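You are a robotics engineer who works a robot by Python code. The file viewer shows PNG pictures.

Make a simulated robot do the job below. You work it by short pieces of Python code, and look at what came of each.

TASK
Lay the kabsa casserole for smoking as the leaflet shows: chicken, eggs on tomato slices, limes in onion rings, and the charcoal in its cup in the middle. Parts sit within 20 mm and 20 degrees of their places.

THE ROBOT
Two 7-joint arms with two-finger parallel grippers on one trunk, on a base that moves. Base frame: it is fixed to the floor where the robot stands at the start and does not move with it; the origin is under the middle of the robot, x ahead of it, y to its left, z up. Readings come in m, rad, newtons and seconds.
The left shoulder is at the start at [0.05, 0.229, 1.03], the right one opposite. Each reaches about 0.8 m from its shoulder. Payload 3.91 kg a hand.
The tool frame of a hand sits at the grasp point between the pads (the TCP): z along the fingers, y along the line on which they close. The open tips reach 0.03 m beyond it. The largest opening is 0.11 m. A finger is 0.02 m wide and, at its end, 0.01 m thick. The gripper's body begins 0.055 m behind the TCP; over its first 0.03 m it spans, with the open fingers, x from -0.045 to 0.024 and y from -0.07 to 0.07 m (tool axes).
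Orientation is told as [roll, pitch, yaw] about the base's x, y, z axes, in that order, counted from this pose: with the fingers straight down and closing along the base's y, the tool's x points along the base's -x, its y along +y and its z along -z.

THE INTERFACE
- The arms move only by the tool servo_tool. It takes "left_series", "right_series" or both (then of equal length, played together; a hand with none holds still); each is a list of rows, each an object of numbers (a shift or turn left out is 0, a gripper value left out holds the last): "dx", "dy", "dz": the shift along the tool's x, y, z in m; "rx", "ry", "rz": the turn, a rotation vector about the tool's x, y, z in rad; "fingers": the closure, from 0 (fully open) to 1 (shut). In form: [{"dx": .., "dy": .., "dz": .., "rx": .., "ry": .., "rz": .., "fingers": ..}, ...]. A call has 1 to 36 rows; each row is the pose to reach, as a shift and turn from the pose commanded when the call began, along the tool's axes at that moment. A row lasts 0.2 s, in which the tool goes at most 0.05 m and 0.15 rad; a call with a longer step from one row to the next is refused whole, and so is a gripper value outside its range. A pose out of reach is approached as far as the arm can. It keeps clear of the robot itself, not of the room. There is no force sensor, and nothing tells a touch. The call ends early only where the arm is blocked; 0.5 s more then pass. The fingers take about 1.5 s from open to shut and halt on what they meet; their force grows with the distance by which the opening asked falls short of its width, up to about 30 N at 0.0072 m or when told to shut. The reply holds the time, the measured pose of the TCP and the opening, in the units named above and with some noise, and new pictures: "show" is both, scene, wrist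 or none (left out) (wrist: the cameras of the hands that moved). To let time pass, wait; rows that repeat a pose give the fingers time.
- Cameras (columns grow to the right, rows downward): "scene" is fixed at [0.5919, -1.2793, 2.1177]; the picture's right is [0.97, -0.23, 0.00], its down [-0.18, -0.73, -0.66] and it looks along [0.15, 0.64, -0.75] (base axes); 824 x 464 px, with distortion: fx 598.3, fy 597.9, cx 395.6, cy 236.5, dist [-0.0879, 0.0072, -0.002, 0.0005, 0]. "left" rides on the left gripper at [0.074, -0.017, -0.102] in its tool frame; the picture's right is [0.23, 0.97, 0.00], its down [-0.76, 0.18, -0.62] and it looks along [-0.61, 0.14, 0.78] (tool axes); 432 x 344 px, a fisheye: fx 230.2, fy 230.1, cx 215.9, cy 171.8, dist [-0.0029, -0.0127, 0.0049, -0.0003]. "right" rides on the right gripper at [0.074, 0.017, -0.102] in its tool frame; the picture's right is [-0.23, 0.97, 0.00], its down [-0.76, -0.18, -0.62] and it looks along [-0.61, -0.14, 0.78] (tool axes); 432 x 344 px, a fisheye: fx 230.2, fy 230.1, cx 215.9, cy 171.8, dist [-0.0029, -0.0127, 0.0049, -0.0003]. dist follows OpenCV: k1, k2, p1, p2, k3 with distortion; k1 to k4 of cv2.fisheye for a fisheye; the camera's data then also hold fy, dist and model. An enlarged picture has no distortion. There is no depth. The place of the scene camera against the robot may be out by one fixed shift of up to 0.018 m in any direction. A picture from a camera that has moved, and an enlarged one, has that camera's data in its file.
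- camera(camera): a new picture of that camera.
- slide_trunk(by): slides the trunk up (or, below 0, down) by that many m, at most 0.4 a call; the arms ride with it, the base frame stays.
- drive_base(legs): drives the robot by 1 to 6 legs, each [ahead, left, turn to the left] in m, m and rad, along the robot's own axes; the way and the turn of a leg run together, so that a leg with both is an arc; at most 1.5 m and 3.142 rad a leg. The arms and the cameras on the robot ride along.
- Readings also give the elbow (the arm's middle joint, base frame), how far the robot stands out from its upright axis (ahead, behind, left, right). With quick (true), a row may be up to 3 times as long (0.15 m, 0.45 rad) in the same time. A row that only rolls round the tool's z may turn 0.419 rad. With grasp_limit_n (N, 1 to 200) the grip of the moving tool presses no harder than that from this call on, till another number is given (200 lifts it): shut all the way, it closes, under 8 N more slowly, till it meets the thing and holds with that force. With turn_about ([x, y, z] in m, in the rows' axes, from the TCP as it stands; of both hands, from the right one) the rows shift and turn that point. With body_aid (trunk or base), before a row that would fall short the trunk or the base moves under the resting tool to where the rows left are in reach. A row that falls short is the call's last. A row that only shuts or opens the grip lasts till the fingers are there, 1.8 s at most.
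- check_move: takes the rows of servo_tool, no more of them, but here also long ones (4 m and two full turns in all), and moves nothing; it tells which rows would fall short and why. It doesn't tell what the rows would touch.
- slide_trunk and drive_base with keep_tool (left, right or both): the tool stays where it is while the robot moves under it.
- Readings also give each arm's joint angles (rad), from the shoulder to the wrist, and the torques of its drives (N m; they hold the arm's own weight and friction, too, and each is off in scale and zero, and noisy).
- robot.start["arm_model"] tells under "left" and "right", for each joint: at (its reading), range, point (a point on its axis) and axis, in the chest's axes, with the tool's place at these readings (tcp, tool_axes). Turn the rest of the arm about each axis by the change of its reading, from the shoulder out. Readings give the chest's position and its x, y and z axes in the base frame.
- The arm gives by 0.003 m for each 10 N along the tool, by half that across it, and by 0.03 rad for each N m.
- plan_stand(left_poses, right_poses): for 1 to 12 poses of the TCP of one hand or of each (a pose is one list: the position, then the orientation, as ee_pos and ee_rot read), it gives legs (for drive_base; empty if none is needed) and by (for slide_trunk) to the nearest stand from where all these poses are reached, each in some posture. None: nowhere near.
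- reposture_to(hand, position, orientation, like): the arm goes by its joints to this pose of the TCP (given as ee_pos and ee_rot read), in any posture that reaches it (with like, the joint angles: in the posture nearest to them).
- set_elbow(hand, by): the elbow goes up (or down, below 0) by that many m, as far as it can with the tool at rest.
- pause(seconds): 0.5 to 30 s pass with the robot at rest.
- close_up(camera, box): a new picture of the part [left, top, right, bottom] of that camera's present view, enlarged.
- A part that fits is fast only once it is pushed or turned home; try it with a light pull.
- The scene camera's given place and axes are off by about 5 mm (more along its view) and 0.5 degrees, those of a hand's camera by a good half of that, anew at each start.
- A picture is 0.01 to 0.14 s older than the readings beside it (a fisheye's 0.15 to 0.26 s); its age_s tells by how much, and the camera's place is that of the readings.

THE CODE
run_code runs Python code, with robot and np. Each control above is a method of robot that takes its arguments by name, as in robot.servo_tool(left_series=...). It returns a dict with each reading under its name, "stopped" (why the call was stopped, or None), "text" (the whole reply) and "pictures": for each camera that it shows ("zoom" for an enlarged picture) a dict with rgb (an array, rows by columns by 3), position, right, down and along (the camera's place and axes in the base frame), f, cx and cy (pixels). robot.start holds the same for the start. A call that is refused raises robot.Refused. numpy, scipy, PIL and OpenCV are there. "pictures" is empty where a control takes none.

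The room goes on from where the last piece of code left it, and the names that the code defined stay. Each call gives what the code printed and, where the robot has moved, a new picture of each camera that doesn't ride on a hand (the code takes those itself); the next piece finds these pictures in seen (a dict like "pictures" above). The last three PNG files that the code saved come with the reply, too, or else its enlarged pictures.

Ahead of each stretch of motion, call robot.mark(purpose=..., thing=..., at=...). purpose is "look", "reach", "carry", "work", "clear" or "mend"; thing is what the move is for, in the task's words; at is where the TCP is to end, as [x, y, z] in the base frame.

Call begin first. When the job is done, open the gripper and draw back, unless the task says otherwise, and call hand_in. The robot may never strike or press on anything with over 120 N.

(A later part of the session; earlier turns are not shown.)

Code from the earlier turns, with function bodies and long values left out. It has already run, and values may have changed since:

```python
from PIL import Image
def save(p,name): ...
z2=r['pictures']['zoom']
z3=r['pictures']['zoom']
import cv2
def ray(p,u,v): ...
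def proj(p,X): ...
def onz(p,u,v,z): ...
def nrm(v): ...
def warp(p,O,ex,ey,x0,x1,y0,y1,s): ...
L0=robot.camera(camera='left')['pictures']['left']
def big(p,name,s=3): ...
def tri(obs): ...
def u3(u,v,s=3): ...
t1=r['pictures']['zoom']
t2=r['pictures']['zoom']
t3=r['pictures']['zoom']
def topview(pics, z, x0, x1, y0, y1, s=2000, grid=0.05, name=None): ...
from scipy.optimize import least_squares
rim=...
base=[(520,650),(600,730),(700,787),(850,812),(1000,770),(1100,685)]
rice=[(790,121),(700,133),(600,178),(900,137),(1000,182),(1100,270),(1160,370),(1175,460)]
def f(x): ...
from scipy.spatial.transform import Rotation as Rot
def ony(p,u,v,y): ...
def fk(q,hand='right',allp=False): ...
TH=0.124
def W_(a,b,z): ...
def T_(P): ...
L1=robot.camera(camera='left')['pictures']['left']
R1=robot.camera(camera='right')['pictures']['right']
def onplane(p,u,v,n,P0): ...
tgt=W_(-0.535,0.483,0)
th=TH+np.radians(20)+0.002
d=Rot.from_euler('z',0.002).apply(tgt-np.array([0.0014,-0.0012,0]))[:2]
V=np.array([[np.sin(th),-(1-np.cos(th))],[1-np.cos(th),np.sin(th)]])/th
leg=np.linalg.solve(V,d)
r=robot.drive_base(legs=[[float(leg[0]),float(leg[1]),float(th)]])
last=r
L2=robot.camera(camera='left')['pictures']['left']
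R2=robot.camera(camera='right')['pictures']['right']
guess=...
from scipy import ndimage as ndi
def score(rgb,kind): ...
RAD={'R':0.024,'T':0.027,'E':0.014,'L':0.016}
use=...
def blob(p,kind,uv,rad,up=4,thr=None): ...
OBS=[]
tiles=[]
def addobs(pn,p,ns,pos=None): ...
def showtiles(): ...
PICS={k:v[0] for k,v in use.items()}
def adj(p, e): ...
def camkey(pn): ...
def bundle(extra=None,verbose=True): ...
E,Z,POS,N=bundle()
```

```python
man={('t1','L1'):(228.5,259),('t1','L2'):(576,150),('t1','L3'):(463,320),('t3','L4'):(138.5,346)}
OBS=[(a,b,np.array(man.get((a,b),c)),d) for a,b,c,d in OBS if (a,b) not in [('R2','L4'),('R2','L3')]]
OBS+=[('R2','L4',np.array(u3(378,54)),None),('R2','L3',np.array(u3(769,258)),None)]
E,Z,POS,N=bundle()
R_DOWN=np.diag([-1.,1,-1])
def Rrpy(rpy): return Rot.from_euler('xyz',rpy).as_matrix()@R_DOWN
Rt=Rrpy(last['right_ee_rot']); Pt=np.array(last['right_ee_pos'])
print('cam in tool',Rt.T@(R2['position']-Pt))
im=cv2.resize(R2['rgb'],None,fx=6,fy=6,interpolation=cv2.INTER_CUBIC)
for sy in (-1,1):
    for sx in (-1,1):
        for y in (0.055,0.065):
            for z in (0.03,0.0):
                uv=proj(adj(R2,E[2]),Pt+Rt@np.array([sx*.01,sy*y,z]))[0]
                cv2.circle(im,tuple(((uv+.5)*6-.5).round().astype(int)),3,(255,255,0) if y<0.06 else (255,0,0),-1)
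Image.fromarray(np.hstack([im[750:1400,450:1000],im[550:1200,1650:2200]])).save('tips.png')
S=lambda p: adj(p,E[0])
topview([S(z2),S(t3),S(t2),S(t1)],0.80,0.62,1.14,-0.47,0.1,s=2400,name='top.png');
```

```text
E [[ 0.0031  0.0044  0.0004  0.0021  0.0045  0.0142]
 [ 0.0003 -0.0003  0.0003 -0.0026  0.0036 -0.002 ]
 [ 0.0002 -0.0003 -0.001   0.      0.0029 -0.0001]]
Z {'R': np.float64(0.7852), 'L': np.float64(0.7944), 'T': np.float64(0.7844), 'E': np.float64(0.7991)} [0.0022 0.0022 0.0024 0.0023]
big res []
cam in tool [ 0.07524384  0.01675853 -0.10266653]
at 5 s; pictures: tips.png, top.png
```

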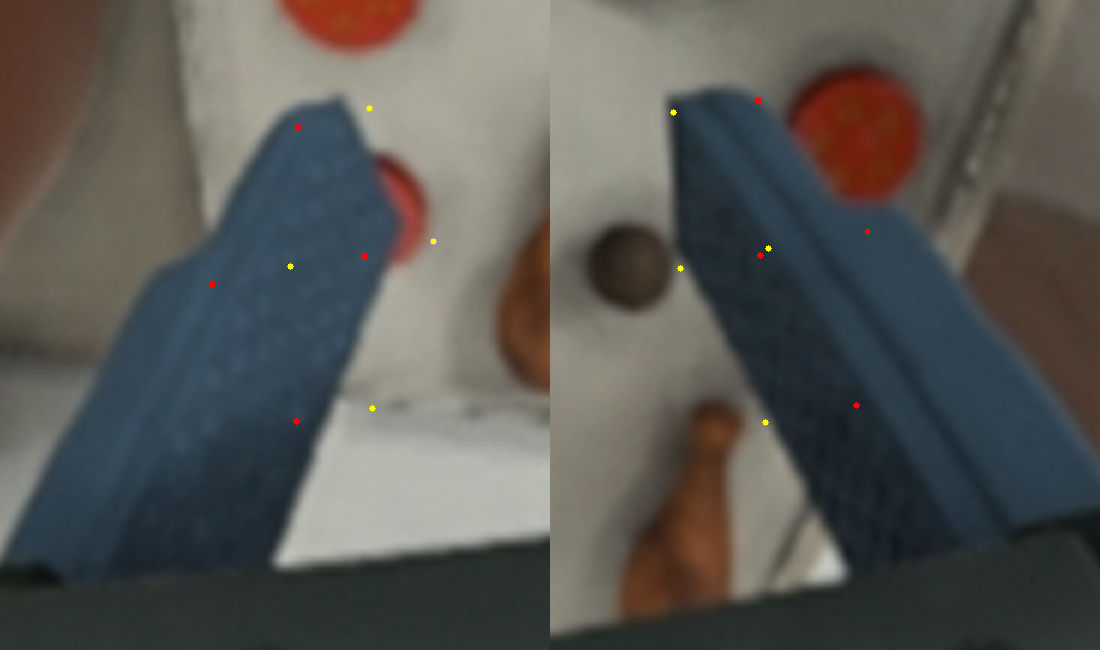

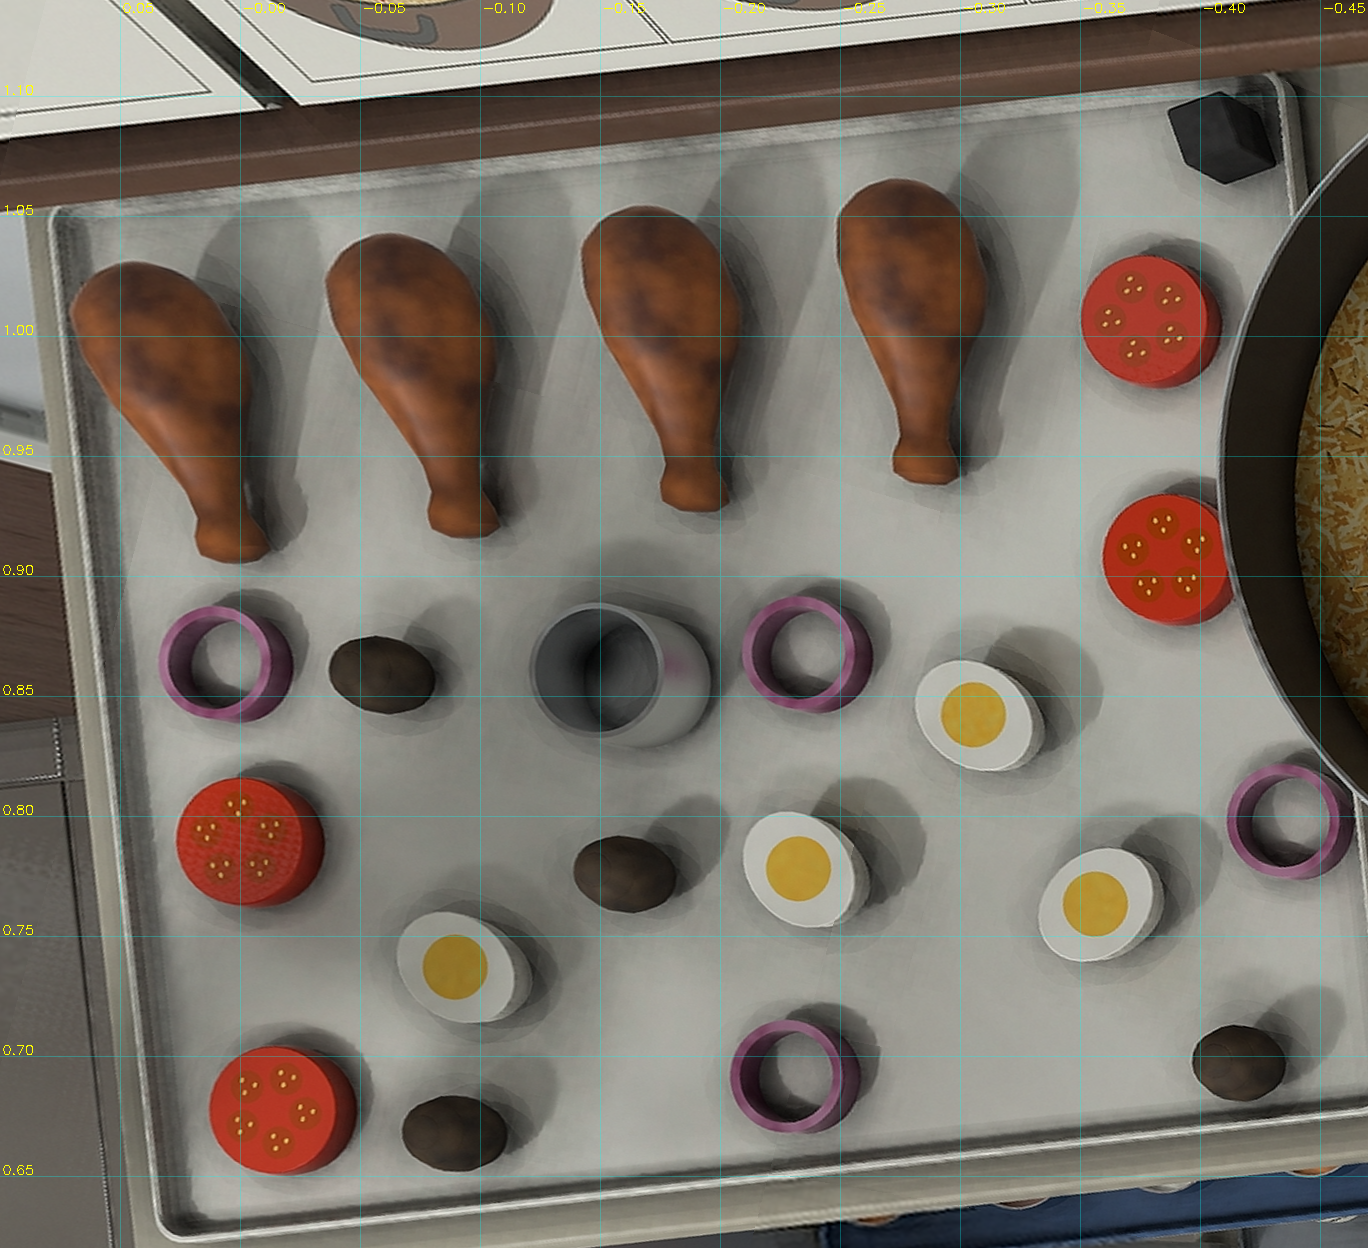

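```python
Image.fromarray(cv2.resize(R2['rgb'][20:210,0:110],None,fx=6,fy=6,interpolation=cv2.INTER_CUBIC)).save('a.png')
r=robot.close_up(camera='scene',box=[465,262,525,312]); tc=r['pictures']['zoom']; save(tc,'b.png')
def rimfit(rimR2,riceR2):
    Sz3=S(z3); Rr=adj(R2,E[2]+N['R2'])
    def f(x):
        cx,cy,R,zr,zi=x; o=[]
        for p,s_,pts,z,RR in [(Sz3,2,rim,zr,R),(Sz3,2,rice,zi,R-0.0015),(Rr,3,rimR2,zr,R),(Rr,3,riceR2,zi,R-0.0015)]:
            for u,v in pts:
                P=onz(p,*u3(u,v,s_),z); o.append(np.hypot(P[0]-cx,P[1]-cy)-RR)
        return o
    s=least_squares(f,[0.9,-0.6,0.17,0.9,0.86]); print(s.x.round(4),np.round(s.fun,4)); return s.x
pot=rimfit([(0,164),(40,171),(100,215),(150,290),(185,360),(207,440),(209,510),(185,562),(150,581)],[(0,470),(50,515),(100,542),(150,547)])
Sz3=S(z3)
print('foot',[round(np.hypot(*(onz(Sz3,*u3(u,v,2),0.777)-[pot[0],pot[1],0])[:2]),4) for u,v in base])
h=[onz(Sz3,*u3(*uv,2),pot[3]-0.018) for uv in [(452,437),(510,582)]]; m=(h[0]+h[1])/2
print('handle',np.arctan2(pot[1]-m[1],pot[0]-m[0]),np.arctan2(h[1][0]-h[0][0],h[0][1]-h[1][1]))
```

```text
[ 0.9188 -0.6442  0.1719  0.8971  0.8527] [-0.0008 -0.0006  0.0004 -0.0002  0.001  -0.0002 -0.0012 -0.0012 -0.0003
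  0.0001  0.0011  0.0004  0.0002  0.0003 -0.0007 -0.0011  0.0009  0.0009
  0.0002 -0.0005 -0.0021 -0.0028 -0.0002 -0.0002 -0.0002  0.0017  0.0017
 -0.0021 -0.0011 -0.0004  0.0016  0.0025  0.0009 -0.0001 -0.0007  0.0023
  0.0005]
foot [np.float64(0.169), np.float64(0.166), np.float64(0.1658), np.float64(0.1662), np.float64(0.1666), np.float64(0.169)]
handle 0.11851212231765818 0.1019268029567967
at 5 s; pictures: a.png, b.png
```

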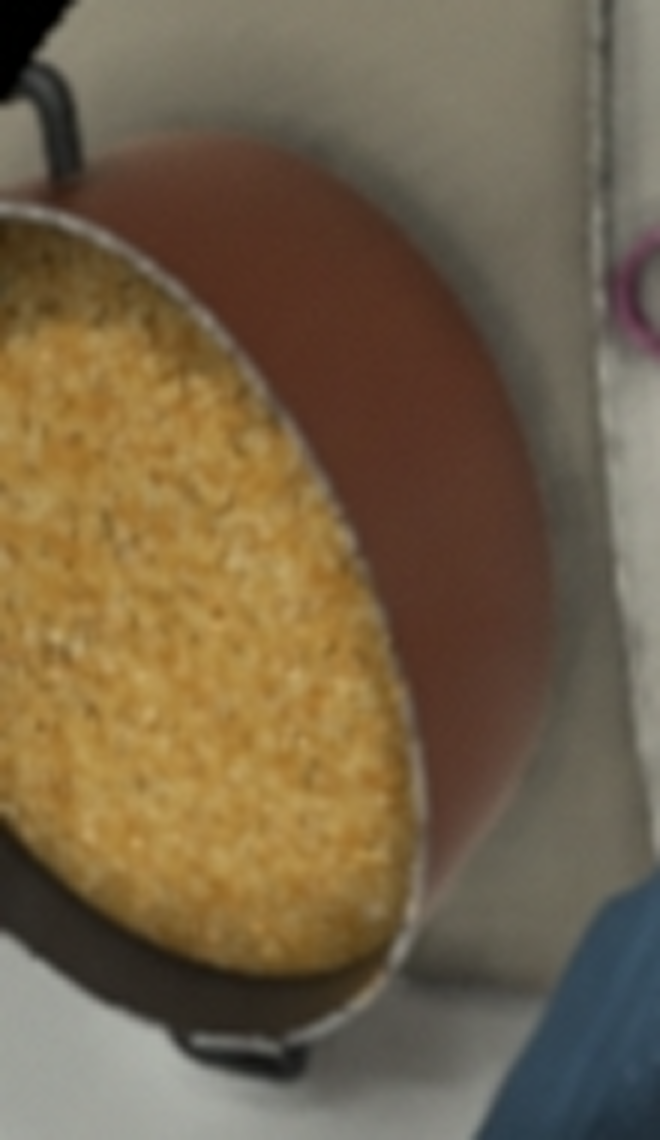

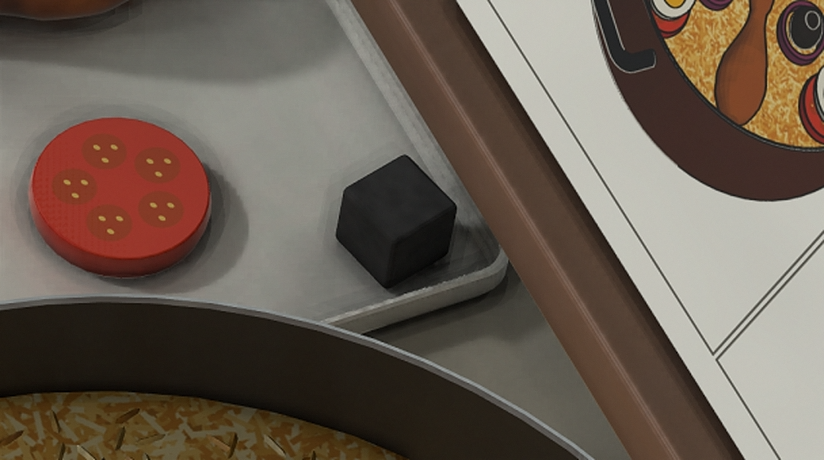

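```python
PC=np.array([0.9188,-0.6442,0]); TH=0.118
AH=np.array([np.cos(TH),np.sin(TH),0]); BH=np.array([-np.sin(TH),np.cos(TH),0])
ZT=0.780; ZR=0.853; ZRIM=0.897
D=np.radians
def Rt_(psi,t):
    # psi: azimuth (deg, table frame) of the camera side; t: lean of the fingers toward it
    p=D(psi)+TH; t=D(t)
    z=np.array([np.sin(t)*np.cos(p),np.sin(t)*np.sin(p),-np.cos(t)]); x=np.array([np.cos(t)*np.cos(p),np.cos(t)*np.sin(p),np.sin(t)])
    return np.stack([x,np.cross(z,x),z],1)
def readings(n=8):
    rs=[robot.camera(camera='right') for _ in range(n)]
    return rs
rs=readings(); print(rs[0].keys())
if 'right_ee_pos' in rs[0]:
    for k in ['right_ee_pos','right_ee_rot','left_ee_pos','left_ee_rot','chest position']:
        a=np.array([r[k] for r in rs]); print(k,a.mean(0).round(4),a.std(0).round(4))
a=np.array([r['pictures']['right']['position'] for r in rs]); print(a.mean(0).round(4),a.std(0).round(4))
a=np.array([r['pictures']['right']['along'] for r in rs]); print(a.mean(0).round(4),a.std(0).round(4))
# cup, charcoal
St1=S(t1)
print('cup rim',onz(St1,620.5,273,0.803).round(4), tri([(St1,620.5,273),(adj(R2,E[2]),*u3(732,375)),(adj(L2,E[1]),*u3(131,86))]))
Stc=S(tc)
top=[onz(Stc,u,v,0.803) for u,v in [(344,188),(406,153),(458,207),(394,243)]]
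print(np.round(top,4),[round(np.linalg.norm(top[i]-top[i-1]),4) for i in range(4)],[round(np.degrees(np.arctan2(*(top[i]-top[i-1])[1::-1])-TH),1) for i in range(4)])
print('bottom',[onz(Stc,u,v,0.780).round(4) for u,v in [(336,234),(388,289),(451,252)]])
```

```text
dict_keys(['stopped', 'text', 'taken', 'pictures'])
[ 0.674  -0.2583  1.2055] [0. 0. 0.]
[ 0.6061  0.151  -0.7808] [0. 0. 0.]
cup rim [ 0.8603 -0.1522  0.803 ] (array([ 0.85971306, -0.15371143,  0.80333757]), [np.float64(0.000993793613807262), np.float64(0.002201386571188101), np.float64(0.0013828424539380519)])
[[ 1.0711 -0.3958  0.803 ]
 [ 1.0936 -0.3881  0.803 ]
 [ 1.1016 -0.4109  0.803 ]
 [ 1.0785 -0.4186  0.803 ]] [np.float64(0.024), np.float64(0.0238), np.float64(0.0242), np.float64(0.0243)] [np.float64(101.1), np.float64(12.1), np.float64(-77.7), np.float64(-168.3)]
bottom [array([ 1.0712, -0.3959,  0.78  ]), array([ 1.0793, -0.4191,  0.78  ]), array([ 1.1024, -0.4109,  0.78  ])]
at 5 s; pictures: none, as the robot has not moved
```

```python
POS['C']=np.array([0.860,-0.153,0.792]); POS['K']=np.array([1.0864,-0.4035,0.792])
# obstacles as upright cylinders: name -> (x,y,r,ztop)
SIZE={'R':(0.0235,0.009),'T':(0.0265,0.009),'E':(0.026,0.02),'L':(0.016,0.030),'C':(0.028,0.024),'K':(0.017,0.024)}
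OB={n:[(p[0],p[1],SIZE[n[0]][0],ZT+SIZE[n[0]][1])] for n,p in POS.items()}
def drum_ob(bone,thick,z0):
    bone=np.array(bone); thick=np.array(thick)
    return [(*(bone+(thick-bone)*s),r,z0+2*r+0.002) for s,r in [(0.07,.011),(0.2,.009),(0.35,.013),(0.5,.018),(0.65,.023),(0.81,.023)]]
DR={'D1':((0.91,0.015),(1.03,0.035)),'D2':((0.92,-0.085),(1.04,-0.068)),'D3':((0.931,-0.183),(1.052,-0.17)),'D4':((0.942,-0.28),(1.063,-0.275))}
for n,(b_,t_) in DR.items(): OB[n]=drum_ob(b_,t_,ZT)
def boxpts(x0,x1,y0,y1,z0,z1,st=0.006):
    g=[np.linspace(a,b,max(2,int(np.ceil((b-a)/st))+1)) for a,b in [(x0,x1),(y0,y1),(z0,z1)]]
    P=np.array(np.meshgrid(*g)).reshape(3,-1).T
    on=(np.isclose(P,[x0,y0,z0])|np.isclose(P,[x1,y1,z1])).any(1); return P[on]
def sph(c,r,n=150):
    k=np.arange(n)+.5; ph=np.arccos(1-2*k/n); th=np.pi*(1+5**.5)*k
    return np.array(c)+r*np.stack([np.cos(th)*np.sin(ph),np.sin(th)*np.sin(ph),np.cos(ph)],1)
BODY=np.vstack([boxpts(-.045,.024,-.07,.07,-.085,-.055,.01),boxpts(-.06,.04,-.06,.06,-.135,-.085,.015),sph((.08,.017,-.11),.025),sph((0,0,-.19),.04)])
F1=boxpts(-.01,.01,0,.0105,0.003,.03,.004); F2=boxpts(-.01,.01,0,.017,-.055,.003,.006); FF=np.vstack([F1,F2])
def grip_pts(w):
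    a=FF+[0,w/2,0]; return np.vstack([a,a*[1,-1,1],BODY])
def clearance(P,R,w,skip=(),held=None):
    Q=grip_pts(w)
    if held is not None: Q=np.vstack([Q,held])
    Q=Q@R.T+P; out={}
    for n,cs in OB.items():
        if n in skip: continue
        for x,y,r,zt in cs:
            if np.hypot(x-P[0],y-P[1])>0.2: continue
            dr=np.hypot(Q[:,0]-x,Q[:,1]-y)-r; dz=Q[:,2]-zt
            d=np.where((dr<0)&(dz<0),np.maximum(dr,dz),np.hypot(np.maximum(dr,0),np.maximum(dz,0))).min()
            out[n]=min(out.get(n,9),d)
    a=(Q-PC)@AH; b=(Q-PC)@BH; z=Q[:,2]
    dr=np.abs(np.hypot(a,b)-0.172)-0.002; dz=z-ZRIM
    out['pot']=np.where((dr<0)&(dz<0),np.maximum(dr,dz),np.hypot(np.maximum(dr,0),np.maximum(dz,0))).min()
    out['ledge']=np.hypot(np.maximum(0.02-a,0),np.maximum(1.19-z,0)).min()
    out['wall']=(0.245-a).min()
    return out
def wid2f(w): return float(np.clip(1-w/0.11,0,1))
CMD={}
def pose_of(wp): return np.array(wp[0],float),Rt_(wp[1],wp[2])
def make_path(wps,v=0.046,om=0.14,acc=0.33,blend=0.035,endslow=None):
    # wps: (pos,psi,t,width[,blend]); returns the samples, one per row
    X=[np.array([*w[0],w[1],w[2],w[3]],float) for w in wps]
    pts=[X[0]]
    for i in range(1,len(X)-1):
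        bl=wps[i][4] if len(wps[i])>4 else blend
        l0=np.linalg.norm((X[i]-X[i-1])[:3]); l1=np.linalg.norm((X[i+1]-X[i])[:3])
        A=X[i]+(X[i-1]-X[i])*min(0.5,bl/max(l0,1e-9)); B=X[i]+(X[i+1]-X[i])*min(0.5,bl/max(l1,1e-9))
        st=pts[-1]
        pts+=[st+(A-st)*s for s in np.linspace(0,1,80)[1:]]
        pts+=[(1-s)**2*A+2*s*(1-s)*X[i]+s*s*B for s in np.linspace(0,1,40)[1:]]
    st=pts[-1]; pts+=[st+(X[-1]-st)*s for s in np.linspace(0,1,80)[1:]]
    pts=np.array(pts); d=np.diff(pts,axis=0); dl=np.linalg.norm(d[:,:3],axis=1)
    ds=np.maximum(np.maximum(dl/v,np.hypot(D(d[:,3]),D(d[:,4]))/om),1e-9)
    s=np.concatenate([[0],np.cumsum(ds)]); L=s[-1]
    sm=(s[1:]+s[:-1])/2
    vel=np.minimum(1,np.minimum(np.sqrt(2*acc*1.6*sm+0.02),np.sqrt(2*(endslow or acc)*(L-sm)+0.01)))
    tt=np.concatenate([[0],np.cumsum(ds/vel)]); n=max(1,int(np.ceil(tt[-1])))
    ts=np.linspace(0,tt[-1],n+1)[1:]
    return np.stack([np.interp(ts,tt,pts[:,k]) for k in range(6)],1)
def rows_for(samples,hand='right',grip=True):
    P0,R0=CMD[hand]; rows=[]
    for s in samples:
        d=R0.T@(s[:3]-P0); rv=Rot.from_matrix(R0.T@Rt_(s[3],s[4])).as_rotvec()
        row=dict(zip(['dx','dy','dz','rx','ry','rz'],map(float,[*d,*rv])))
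        if grip: row['fingers']=wid2f(s[5])
        rows.append(row)
    return rows
def report(samples,skip=(),held=None,w=None):
    best={}
    prev=np.array([*CUR[0],*CUR[1:4]])
    for s in samples:
        for f_ in (0.5,1):
            q=prev+(s-prev)*f_
            for k,v in clearance(q[:3],Rt_(q[3],q[4]),w or q[5],skip,held).items(): best[k]=min(best.get(k,9),v)
        prev=s
    return {k:round(float(v),4) for k,v in sorted(best.items(),key=lambda kv:kv[1])[:5]}
hd=0.473
CMD['right']=(np.array([0.7482,-0.2394,1.1025]),Rrpy([0,0,hd])); CMD['left']=(np.array([0.7539,0.1397,1.053]),Rrpy([0,0,hd]))
CUR=[CMD['right'][0],np.degrees(hd-TH)+180,0,0.11]
p=POS['R2']
sm=make_path([tuple(CUR),((p[0]-0.03,p[1],0.93),100,0,0.075),((p[0],p[1],0.855),90,0,0.068)],blend=0.06)
print(len(sm),report(sm)); print(clearance(np.array([p[0],p[1],0.8115]),Rt_(90,0),0.068,skip=['R2']))
rows=rows_for(sm)
# left hand: straight back and to the left, out of the right arm's way
n=len(rows); sl=np.linspace(0,1,n+1)[1:]; sl=np.minimum(sl*1.5,1); sl=sl*sl*(3-2*sl)
lrows=[dict(dx=float(0.21*s),dy=float(0.17*s),dz=float(0.05*s)) for s in sl]
print(robot.check_move(right_series=rows,left_series=lrows)['text'])
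```

```text
16 {'E2': 0.033, 'D3': 0.0342, 'ledge': 0.0352, 'R2': 0.0375, 'C': 0.0471}
{'R3': np.float64(0.10412660347437801), 'L2': np.float64(0.10921965454815878), 'L3': np.float64(0.0613616529469813), 'T4': np.float64(0.11573371424293287), 'E1': np.float64(0.12759533870518602), 'E2': np.float64(0.01727480322983171), 'E3': np.float64(0.04035754821824214), 'E4': np.float64(0.09146822452684986), 'C': np.float64(0.04220937681305929), 'D2': np.float64(0.11038453263840088), 'D3': np.float64(0.022622812818753495), 'D4': np.float64(0.04769470846655016), 'pot': np.float64(0.18837564270596646), 'ledge': np.float64(0.14970749232915842), 'wall': np.float64(0.17387488193307843)}
every row is in reach
at 5 s; pictures: scene
```

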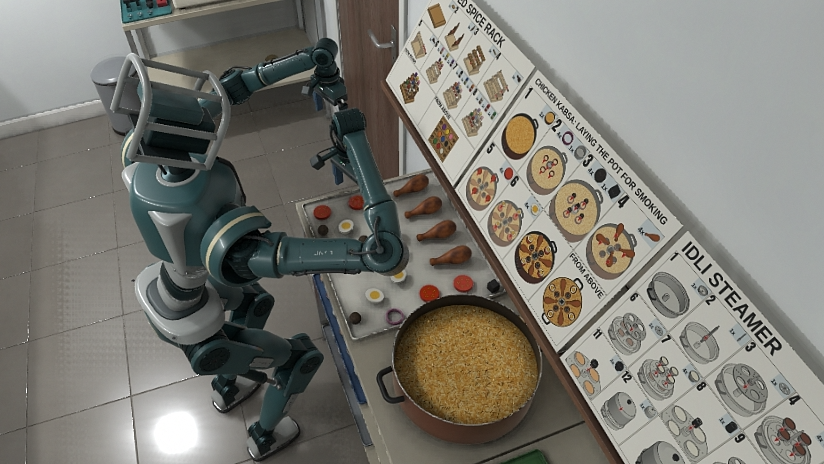

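```python
LOG=[]
def run(samples,grip=True,show=None,**kw):
    global last,CUR
    for i in range(0,len(samples),36):
        part=samples[i:i+36]
        if show: kw['show']=show
        r=robot.servo_tool(right_series=rows_for(part,grip=grip),**kw); last=r
        s=part[-1]; CMD['right']=(s[:3].copy(),Rt_(s[3],s[4])); CUR=[s[:3].copy(),s[3],s[4],s[5] if grip else CUR[3]]
        ep=np.array(r['right_ee_pos'])-s[:3]; er=Rot.from_matrix(Rrpy(r['right_ee_rot'])@CMD['right'][1].T).as_rotvec()
        LOG.append((s.copy(),ep,er))
        print('t%.1f err'%r['clock'],(ep*1000).round(1),(er*1000).round(0),'w',r['right_width'],'q',r['right_joint angles'],'elb',T_(r['right_elbow']).round(2),'chest',r['chest position'][2],r['stopped'] or '')
        if r['stopped'] or np.linalg.norm(ep)>0.006:
            print(r['text']); raise RuntimeError('move fell short')
    return r
robot.mark(purpose='reach',thing='onion ring',at=[float(p[0]),float(p[1]),0.8115])
r=run(sm,left_series=lrows); print(r['text'])
R3p=robot.camera(camera='right')['pictures']['right']; big(R3p,'h.png')
```

```text
t8.5 err [-0.3  0.4  0.1] [-4.  3.  4.] w 0.0683 q [1.508, 0.908, -1.691, 1.721, -1.634, 1.412, -0.4] elb [-0.13  0.16  1.09] chest 1.1101 
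clock: 8.5
left_ee_pos: [0.4892, 0.1944, 1.0047]
left_ee_rot: [0.001, 0.0, 0.472]
left_width: 0.1101
left_joint angles: [1.71, 1.311, -1.401, 2.278, 1.799, -1.777, 0.995]
left_joint torques: [6.49, -1.06, 4.34, -2.32, 0.07, 0.19, -0.13]
left_elbow: [0.2248, 0.3256, 1.1276]
right_ee_pos: [0.8699, -0.2242, 0.8551]
right_ee_rot: [-0.004, -0.004, -1.449]
right_width: 0.0683
right_joint angles: [1.508, 0.908, -1.691, 1.721, -1.634, 1.412, -0.4]
right_joint torques: [12.97, 0.51, 5.78, 1.3, -0.08, 0.04, -0.12]
right_elbow: [0.7702, -0.5025, 1.0948]
left joints allow a turn about the tool's z of: [4.014, -1.92]
right joints allow a turn about the tool's z of: [3.316, -2.618]
trunk travel left (down, up): [-0.329, 0.174]
robot x, y, heading: [0.3292, -0.2083, 0.476]
stands out: [0.537, 0.295, 0.587, 0.527]
chest position: [0.3322, -0.2086, 1.1101]
chest axes: [[0.89, 0.456, 0.0], [-0.456, 0.89, 0.0], [0.0, 0.0, 1.0]]
at 8 s; pictures: scene, h.png
```

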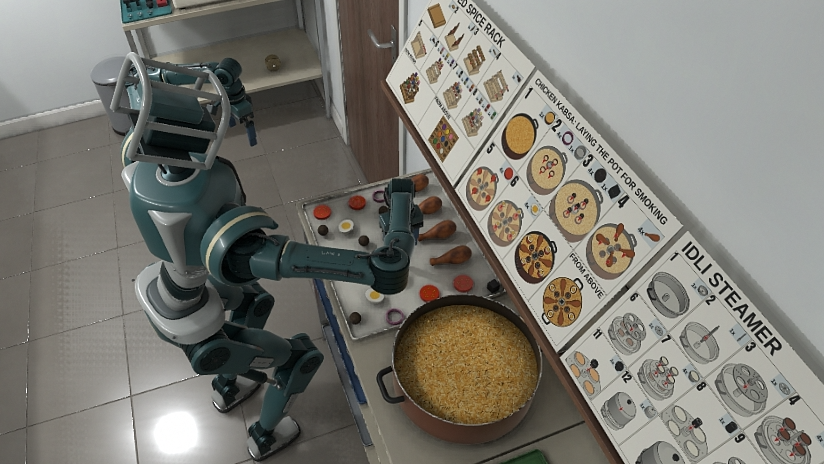

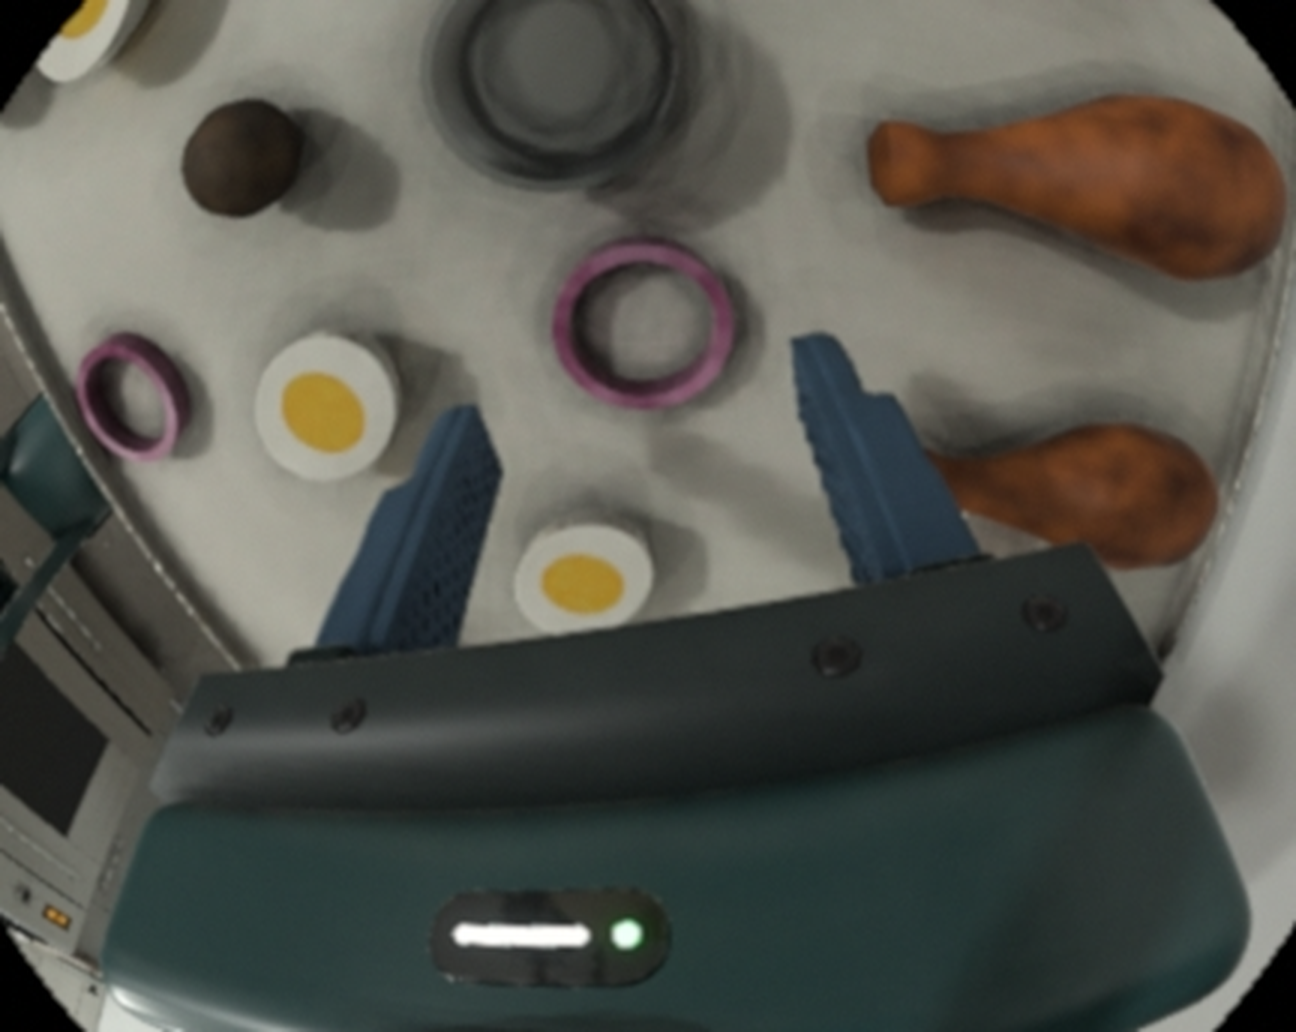

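```python
tiles=[]; PICS['R3']=R3p; addobs('R3',R3p,['R2','R3','E2','E3'],pos=POS); OBS.append(('R3','L3',np.array(u3(243,157)),None))
CT={**R2,'position':np.array([0.074,0.017,-0.102]),'right':np.array([-0.2275,0.9737,0]),'down':np.array([-0.7613,-0.1778,-0.6236]),'along':np.array([-0.6072,-0.142,0.7817])}
TIPS=[(0.01,-1,0.11,(396,425)),(0.01,1,0.11,(884,324)),(0.01,-1,0.0683,(474,405)),(0.01,1,0.0683,(792,340)),(-0.01,-1,0.11,(425,487)),(-0.01,-1,0.0683,(504,470))]
def ft(x):
    c=adj(CT,x[:6]); o=[]
    for xx,sy,w,uv in TIPS: o+=list((proj(c,[np.sign(xx)*x[8],sy*(w/2+x[6]),x[7]])[0]-u3(*uv))/0.5)
    return np.array(o+list(x[:6]/np.array([.003]*3+[.004]*3))+[x[6]/0.002,(x[7]-0.03)/0.0005,(x[8]-0.01)/0.001])
s=least_squares(ft,[0]*6+[0,0.03,0.01],x_scale=0.001); print(s.x.round(4),s.fun.round(1))
tipx=s.x[6:]
def extra(E,cams):
    c=adj(CT,E[2]); o=[]
    for xx,sy,w,uv in TIPS: o+=list((proj(c,[np.sign(xx)*tipx[2],sy*(w/2+tipx[0]),tipx[1]])[0]-u3(*uv))/1.0)
    return o
print('without tips'); E_,Z_,POS_,N_=bundle()
print('with tips'); E,Z,POS2,N=bundle(extra)
print(POS_['R2'].round(4),POS2['R2'].round(4)); showtiles()
print('cam in tool',Rrpy(last['right_ee_rot']).T@(R3p['position']-last['right_ee_pos']))
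```

```text
[ 0.0025  0.0011 -0.0006 -0.0006  0.0014 -0.002   0.0013  0.03    0.0092] [-0.2  0.3  0.5 -0.1  0.9  0.1 -0.6 -0.5  0.6  0.  -1.   0.3  0.8  0.4
 -0.2 -0.2  0.4 -0.5  0.6  0.1 -0.8]
without tips
E [[ 0.0048  0.      0.0033  0.0011  0.0038  0.0124]
 [ 0.0006  0.0004  0.001  -0.0042  0.006  -0.0035]
 [ 0.0018  0.0011  0.0001 -0.0009  0.0047 -0.0018]]
Z {'R': np.float64(0.7857), 'L': np.float64(0.7955), 'T': np.float64(0.7852), 'E': np.float64(0.7997)} [0.0019 0.0019 0.002  0.0019]
big res []
with tips
E [[ 0.0048 -0.0005  0.0027  0.0009  0.0039  0.0122]
 [ 0.0007  0.0005  0.0009 -0.0044  0.0059 -0.0037]
 [ 0.0019  0.001  -0.0003 -0.0016  0.0046 -0.002 ]]
Z {'R': np.float64(0.786), 'L': np.float64(0.7957), 'T': np.float64(0.7854), 'E': np.float64(0.7999)} [0.0011 0.0011 0.0012 0.0011]
big res []
[ 0.8718 -0.2219  0.7857] [ 0.8719 -0.2217  0.786 ]
cam in tool [ 0.07328999  0.018081   -0.10256712]
at 8 s; pictures: tiles.png
```

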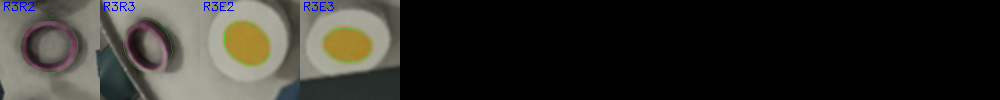

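```python
POS.update(POS2); ZT=0.781
S=lambda p: adj(p,E[0]); H=lambda p: adj(p,E[2])
POS['C']=np.array([*onz(S(t1),620.5,273,0.804)[:2],0.793])
POS['K']=np.array([*np.mean([onz(S(tc),u,v,0.804) for u,v in [(344,188),(406,153),(458,207),(394,243)]],0)[:2],0.793])
for n,p_ in POS.items(): OB[n]=[(p_[0],p_[1],SIZE[n[0]][0],ZT+SIZE[n[0]][1])]
pot=rimfit([(0,164),(40,171),(100,215),(150,290),(185,360),(207,440),(209,510),(185,562),(150,581)],[(0,470),(50,515),(100,542),(150,547)])
def grip(f=8):
    global last
    r=robot.servo_tool(right_series=[{'fingers':1.0}],grasp_limit_n=f); last=r
    CUR[3]=r['right_width']
    print('t%.1f grip width'%r['clock'],r['right_width'],'err',((np.array(r['right_ee_pos'])-CUR[0])*1000).round(1),r['stopped'] or '')
    return r['right_width']
def snap(name=None):
    p=robot.camera(camera='right')['pictures']['right']
    if name: big(p,name,2)
    return p
p=POS['R2']
sm=make_path([tuple(CUR),((p[0],p[1],ZT+0.0315),90,0,0.068)],endslow=0.12); print(len(sm),report(sm,skip=['R2']))
run(sm); grip(8); h=snap('h.png')
```

```text
[ 0.921  -0.6407  0.1718  0.898   0.8536] [-0.0008 -0.0006  0.0004 -0.0002  0.001  -0.0002 -0.0011 -0.0011 -0.0002
  0.0001  0.0011  0.0003  0.      0.0002 -0.0008 -0.0011  0.0009  0.0009
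  0.0001 -0.0004 -0.002  -0.0026 -0.     -0.0001 -0.0001  0.0019  0.0018
 -0.002  -0.0011 -0.0005  0.0014  0.0022  0.0007 -0.0002 -0.0007  0.0023
  0.0005]
4 {'E2': 0.0175, 'D3': 0.0196, 'E3': 0.0391, 'C': 0.0426, 'D4': 0.0496}
t9.7 err [-0.1  0.5  1.6] [-4.  2.  6.] w 0.0681 q [1.429, 0.876, -1.716, 1.67, -1.688, 1.332, -0.405] elb [-0.13  0.17  1.08] chest 1.1101 
t14.3 grip width 0.0002 err [-0.2  0.4  1.5]
at 14 s; pictures: scene, h.png
```

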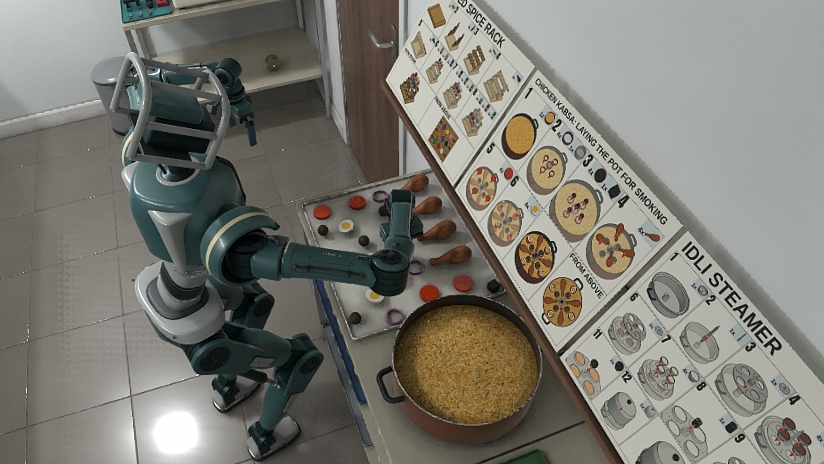

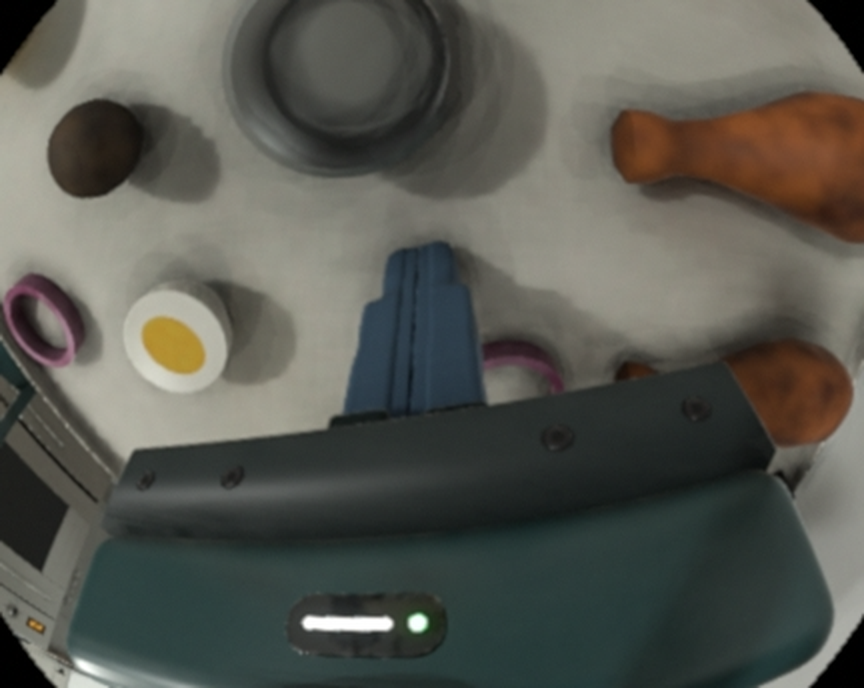

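```python
R4p=h
r=robot.close_up(camera='scene',box=[370,225,470,300]); u1=r['pictures']['zoom']; save(u1,'a.png')
r=robot.close_up(camera='right',box=[150,80,300,200]); u2=r['pictures']['zoom']; save(u2,'b.png')
print({k:v for k,v in u2.items() if k!='rgb'})
for n,uv in [('L3',(95,148)),('E2',(174,345)),('R3',(44,320))]:
    print(n,proj(H(h),POS[n])*2+.5,uv, tri([(H(h),*u3(*uv,2)),(H(R3p),*[o[2] for o in OBS if o[0]=='R3' and o[1]==n][0])])[0].round(4),POS[n].round(4))
print(last['text'])
```

```text
{'position': array([ 0.8805, -0.1469,  0.9162]), 'right': array([ 9.938e-01, -1.104e-01,  7.000e-04]), 'down': array([-0.0868, -0.7774,  0.6229]), 'along': array([-0.0682, -0.6192, -0.7822]), 'f': 601.1, 'cx': 187.4, 'cy': 310.4, 'age_s': 0.197}
L3 [[ 97.24480666 142.19552024]] (95, 148) [ 0.7835 -0.1537  0.8042] [ 0.7779 -0.1534  0.7957]
E2 [[174.08586705 340.89925858]] (174, 345) [ 0.7849 -0.2255  0.8071] [ 0.7799 -0.2291  0.7999]
R3 [[ 42.74944234 317.63621122]] (44, 320) [ 0.698  -0.2159  0.7889] [ 0.6942 -0.2167  0.786 ]
clock: 14.3
left_ee_pos: [0.489, 0.1945, 1.0047]
left_ee_rot: [0.001, 0.0, 0.472]
left_width: 0.1101
left_joint angles: [1.71, 1.311, -1.401, 2.278, 1.799, -1.777, 0.995]
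left_joint torques: [6.73, -1.29, 3.96, -2.1, 0.05, 0.18, -0.16]
left_elbow: [0.2248, 0.3256, 1.1276]
right_ee_pos: [0.8717, -0.2213, 0.814]
right_ee_rot: [-0.001, 0.0, -1.453]
right_width: 0.0002
right_joint angles: [1.428, 0.88, -1.714, 1.674, -1.689, 1.33, -0.398]
right_joint torques: [11.94, 0.28, 4.64, 1.39, 0.04, 0.13, -0.07]
right_elbow: [0.7721, -0.4956, 1.0776]
right joints allow a turn about the tool's z of: [3.316, -2.618]
trunk travel left (down, up): [-0.329, 0.174]
robot x, y, heading: [0.3293, -0.2083, 0.476]
stands out: [0.54, 0.295, 0.587, 0.521]
chest position: [0.3321, -0.2086, 1.11]
chest axes: [[0.89, 0.456, 0.0002], [-0.456, 0.89, -0.0001], [-0.0003, 0.0, 1.0]]
at 14 s; pictures: a.png, b.png
```

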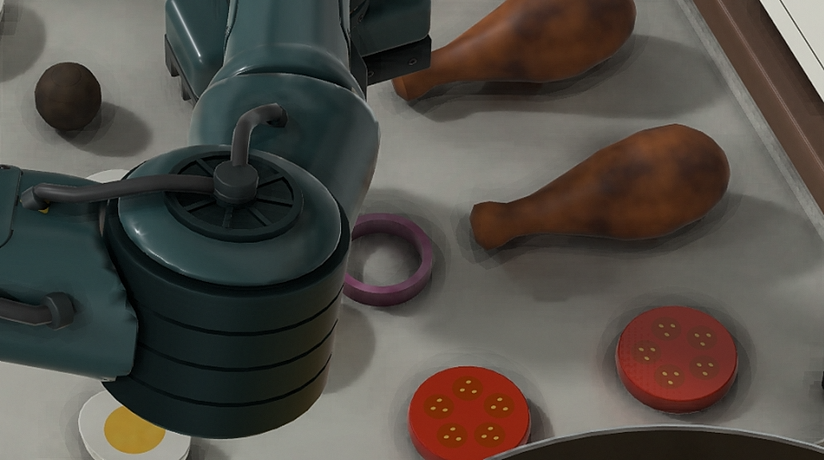

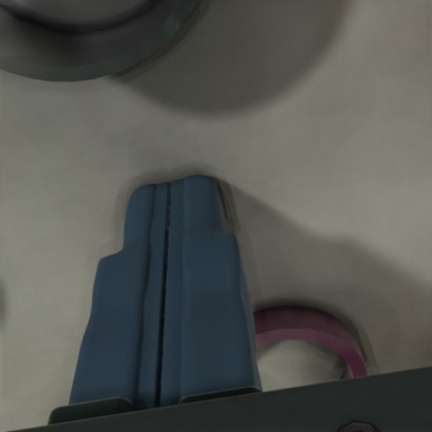

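```python
pn=onz(S(u1),386,259,0.787); print(pn)
POS['R2n']=pn; OB['R2']=[(pn[0],pn[1],0.0235,ZT+0.009)]
for ps in range(-30,61,10):
    c=clearance(np.array([pn[0],pn[1],0.815]),Rt_(ps,0),0.064,skip=['R2']); k=min(c,key=c.get); print(ps,k,round(c[k],4))
robot.mark(purpose='mend',thing='onion ring',at=[float(pn[0]),float(pn[1]),0.815])
c0=CUR[0]
sm=make_path([(c0,90,0,0.0),((c0[0],c0[1],0.865),85,0,0.01,0.02),((pn[0],pn[1],0.865),15,0,0.064,0.012),((pn[0],pn[1],0.848),10,0,0.064)])
print(len(sm),report(sm))
run(sm); h=snap('h.png'); R5p=h
```

```text
[ 0.90071168 -0.27948227  0.787     ]
-30 E3 0.0073
-20 E3 0.0141
-10 E3 0.0198
0 E3 0.0257
10 T4 0.0264
20 D4 0.0246
30 D4 0.0188
40 D4 0.013
50 D4 0.0062
60 D4 -0.001
13 {'R2': 0.0282, 'D4': 0.0335, 'C': 0.0348, 'E3': 0.0358, 'T4': 0.0385}
t17.5 err [-0.8  1.   0.7] [ 2. -4.  1.] w 0.0642 q [1.492, 1.028, -1.693, 1.67, -1.632, 1.382, 0.833] elb [-0.15  0.13  1.1 ] chest 1.1103
at 18 s; pictures: scene, h.png
```

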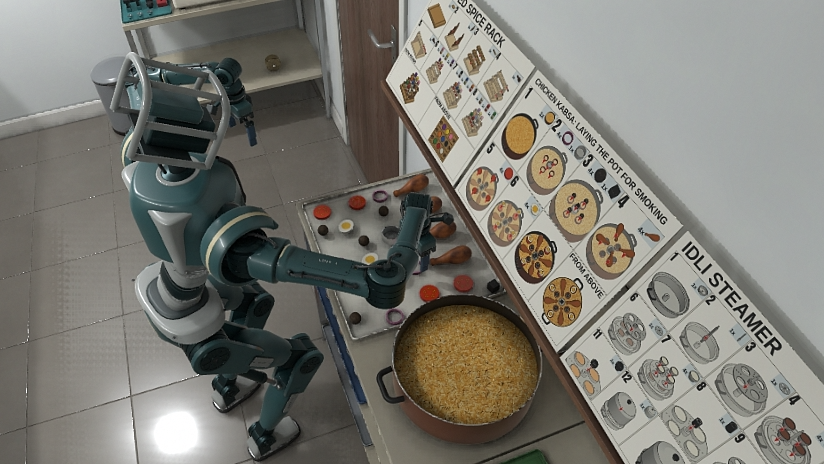

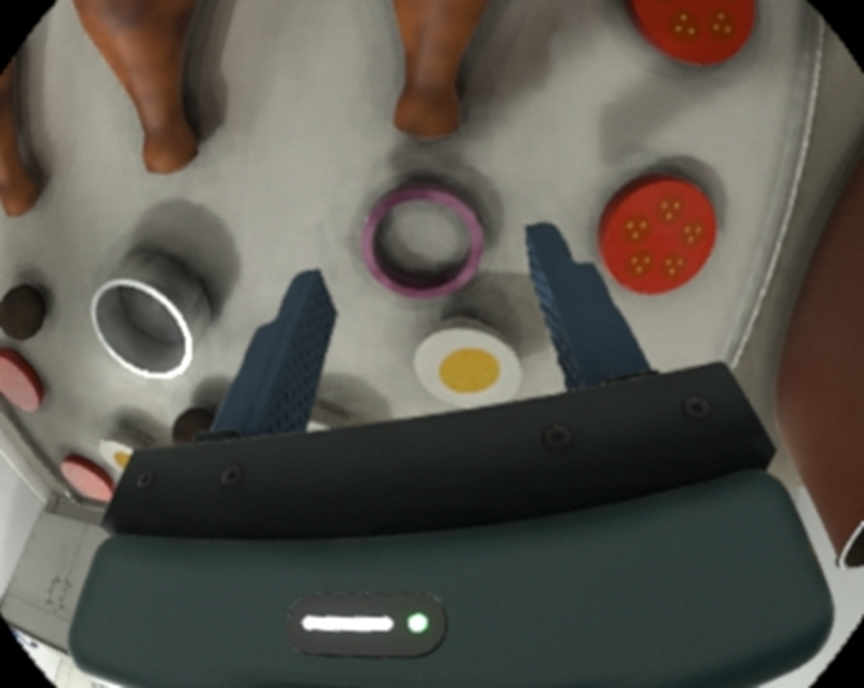

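```python
def rays(p,uv):
    uv=np.asarray(uv,float).reshape(-1,1,2)
    if p.get('model')=='fisheye':
        K=np.array([[p['f'],0,p['cx']],[0,p['fy'],p['cy']],[0,0,1]]); q=cv2.fisheye.undistortPoints(uv,K,np.array(p['dist'],float))[:,0]
    elif p.get('model')=='radial':
        K=np.array([[p['f'],0,p['cx']],[0,p['fy'],p['cy']],[0,0,1]]); q=cv2.undistortPoints(uv,K,p['dist'])[:,0]
    else: q=(uv[:,0]-[p['cx'],p['cy']])/p['f']
    d=q[:,:1]*p['right']+q[:,1:]*p['down']+p['along']; return d/np.linalg.norm(d,axis=1,keepdims=True)
def onzs(p,uv,z):
    d=rays(p,uv); return p['position']+d*((z-p['position'][2])/d[:,2])[:,None]
def pcen(p,ct,z):
    P=onzs(p,ct,z); M=cv2.moments((P[:,:2]*1000).astype(np.float32))
    return np.array([M['m10']/M['m00']/1000,M['m01']/M['m00']/1000,z]),P
guess['R2n']=tuple(pn)
tiles=[]; PICS['R4']=R4p; PICS['R5']=R5p; PICS['tu']=u1
addobs('R4',R4p,['R3','E2'],pos=POS); OBS.append(('R4','L3',np.array(u3(95,148,2)),None))
addobs('R5',R5p,['R2n','E3','T4'],pos=POS); OBS.append(('R5','L2',np.array(u3(22,311,2)),None))
OBS.append(('tu','R2n',np.array([386,259.]),None)); showtiles()
def fixobs():
    global OBS
    o=[]
    for pn_,n,uv,ct in OBS:
        if ct is not None and n[0] in 'RTE':
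            c,_=pcen(PICS[pn_],ct,POS[n][2]); uv=proj(PICS[pn_],c)[0]
        o.append((pn_,n,uv,ct))
    OBS=o
fixobs()
E,Z,POS2,N=bundle(extra)
print({k:(v*1000).round(1) for k,v in N.items()})
for n in POS2: print(n,POS2[n].round(4),((POS2[n]-POS[n])*1000).round(1))
for pn_,n,uv,ct in OBS:
    if ct is not None and n[0]=='R' and pn_ in('R3','R5','t1'):
        c,P=pcen(adj(PICS[pn_],E[camkey(pn_)]),ct,Z['R']); print(pn_,n,np.round(cv2.minAreaRect((P[:,:2]*1000).astype(np.float32))[1],1))
```

```text
E [[ 0.0003  0.0019  0.0077  0.0031  0.0062  0.0112]
 [ 0.0004  0.0009  0.0002 -0.0044  0.0047 -0.0048]
 [ 0.0021  0.0006 -0.0011 -0.0041  0.0038 -0.0022]]
Z {'R': np.float64(0.7894), 'L': np.float64(0.7975), 'T': np.float64(0.7886), 'E': np.float64(0.8022)} [0.001  0.0009 0.0011 0.0009]
big res [('tu', 'R2n', array([-8.6, -1.1]))]
{'L0': array([ 0.1,  0.1,  0.1, -0.2,  0.5, -0.4]), 'L1': array([-0.1,  0. , -0.1, -0.1, -0.5,  0.2]), 'L2': array([-0. , -0.1,  0. ,  0.1,  0.3, -0.1]), 'R1': array([ 0.1,  0.1, -0. , -0.4,  0.4,  0.1]), 'R2': array([ 0.1, -0.1, -0. ,  0.3, -0.2,  0.4]), 'R3': array([-0.5,  0.9,  0.1, -0.5, -0.1, -0.6]), 'R4': array([ 0. , -0.5, -0.2,  0.3,  0.1,  0.4]), 'R5': array([ 0.2, -0.5, -0.1,  0.3,  0. , -0.6])}
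R1 [0.8668 0.0221 0.7894] [-0.4 -0.9  3.5]
R2 [ 0.8713 -0.2221  0.7894] [-0.6 -0.4  3.5]
R3 [ 0.694  -0.2169  0.7894] [-0.3 -0.2  3.5]
R4 [ 0.8011 -0.4247  0.7894] [-0.6  0.4  3.5]
L1 [ 0.6696 -0.0835  0.7975] [ 0.2 -0.4  1.8]
L2 [ 0.8611 -0.0521  0.7975] [-0.2 -0.3  1.8]
L3 [ 0.7779 -0.1536  0.7975] [-0.  -0.3  1.8]
L4 [ 0.6996 -0.4092  0.7975] [-0.1  0.7  1.8]
T1 [ 0.6799 -0.0019  0.7886] [ 0.3 -0.9  3.1]
T2 [0.7922 0.0118 0.7886] [-0.1 -0.8  3.1]
T3 [ 1.0111 -0.3652  0.7886] [-1.3  0.6  3.1]
T4 [ 0.911  -0.3763  0.7886] [-0.3 -0.9  3.1]
E1 [ 0.7385 -0.0865  0.8022] [-0.  -0.4  2.3]
E2 [ 0.7797 -0.229   0.8022] [-0.2  0.1  2.3]
E3 [ 0.8435 -0.3015  0.8022] [-0.5  0.3  2.3]
E4 [ 0.7651 -0.3524  0.8022] [-0.3  0.4  2.3]
R2n [ 0.897  -0.278   0.7894] [-3.7  1.5  2.4]
t1 R1 [55.4 47.1]
t1 R2 [55.  47.1]
R3 R2 [48.3 48.8]
R3 R3 [58.5 46.2]
R5 R2n [50.4 47.8]
at 18 s; pictures: tiles.png
```

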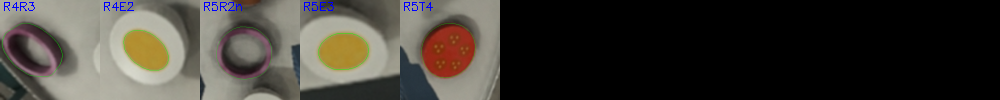

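```python
OBS=[o for o in OBS if o[0]!='tu']
E,Z,POS2,N=bundle(extra); POS.update(POS2); ZT=0.7845
p=POS['R2n']; print(p)
sm=make_path([tuple(CUR),((p[0],p[1],ZT+0.0315),10,0,0.058)],endslow=0.12)
run(sm); h1=snap()
r=robot.close_up(camera='right',box=[140,80,300,200]); save(r['pictures']['zoom'],'a.png')
```

```text
E [[ 0.0019 -0.0012  0.0045  0.0011  0.0054  0.0122]
 [ 0.0003  0.0007  0.0003 -0.0046  0.0047 -0.0046]
 [ 0.002   0.0007 -0.0008 -0.0032  0.004  -0.002 ]]
Z {'R': np.float64(0.7891), 'L': np.float64(0.7974), 'T': np.float64(0.7884), 'E': np.float64(0.802)} [0.001  0.0009 0.0011 0.0009]
big res []
[ 0.89640913 -0.27761305  0.78913948]
t18.6 err [-0.4  1.1 -0.3] [ 2. -3.  1.] w 0.0582 q [1.429, 1.009, -1.712, 1.658, -1.67, 1.316, 0.846] elb [-0.15  0.13  1.08] chest 1.1103
at 19 s; pictures: scene, a.png
```

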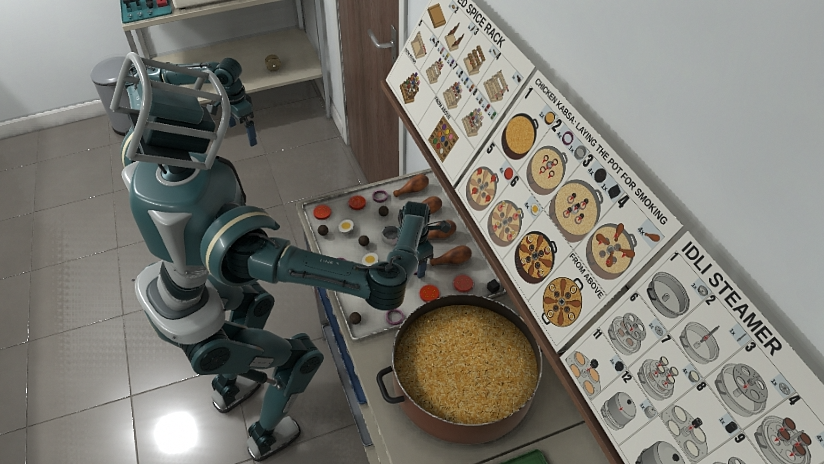

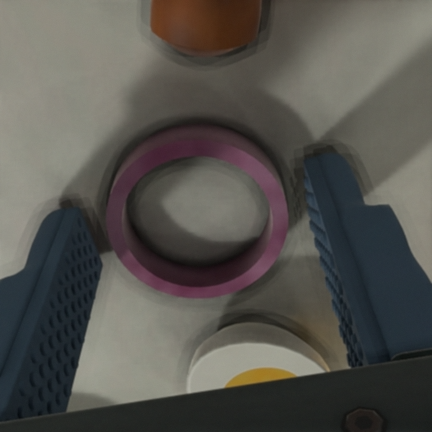

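```python
def fing(ws,**kw):
    global last
    r=robot.servo_tool(right_series=[{'fingers':wid2f(w)} for w in ws],**kw); last=r; CUR[3]=ws[-1]
    print('t%.1f width'%r['clock'],r['right_width'],'err',((np.array(r['right_ee_pos'])-CUR[0])*1000).round(1),r['stopped'] or '')
    return r['right_width']
fing([0.044])
r=robot.close_up(camera='right',box=[140,80,300,200]); save(r['pictures']['zoom'],'a.png')
```

```text
t19.8 width 0.0455 err [-0.2  1.  -0.4]
at 20 s; pictures: scene, a.png
```

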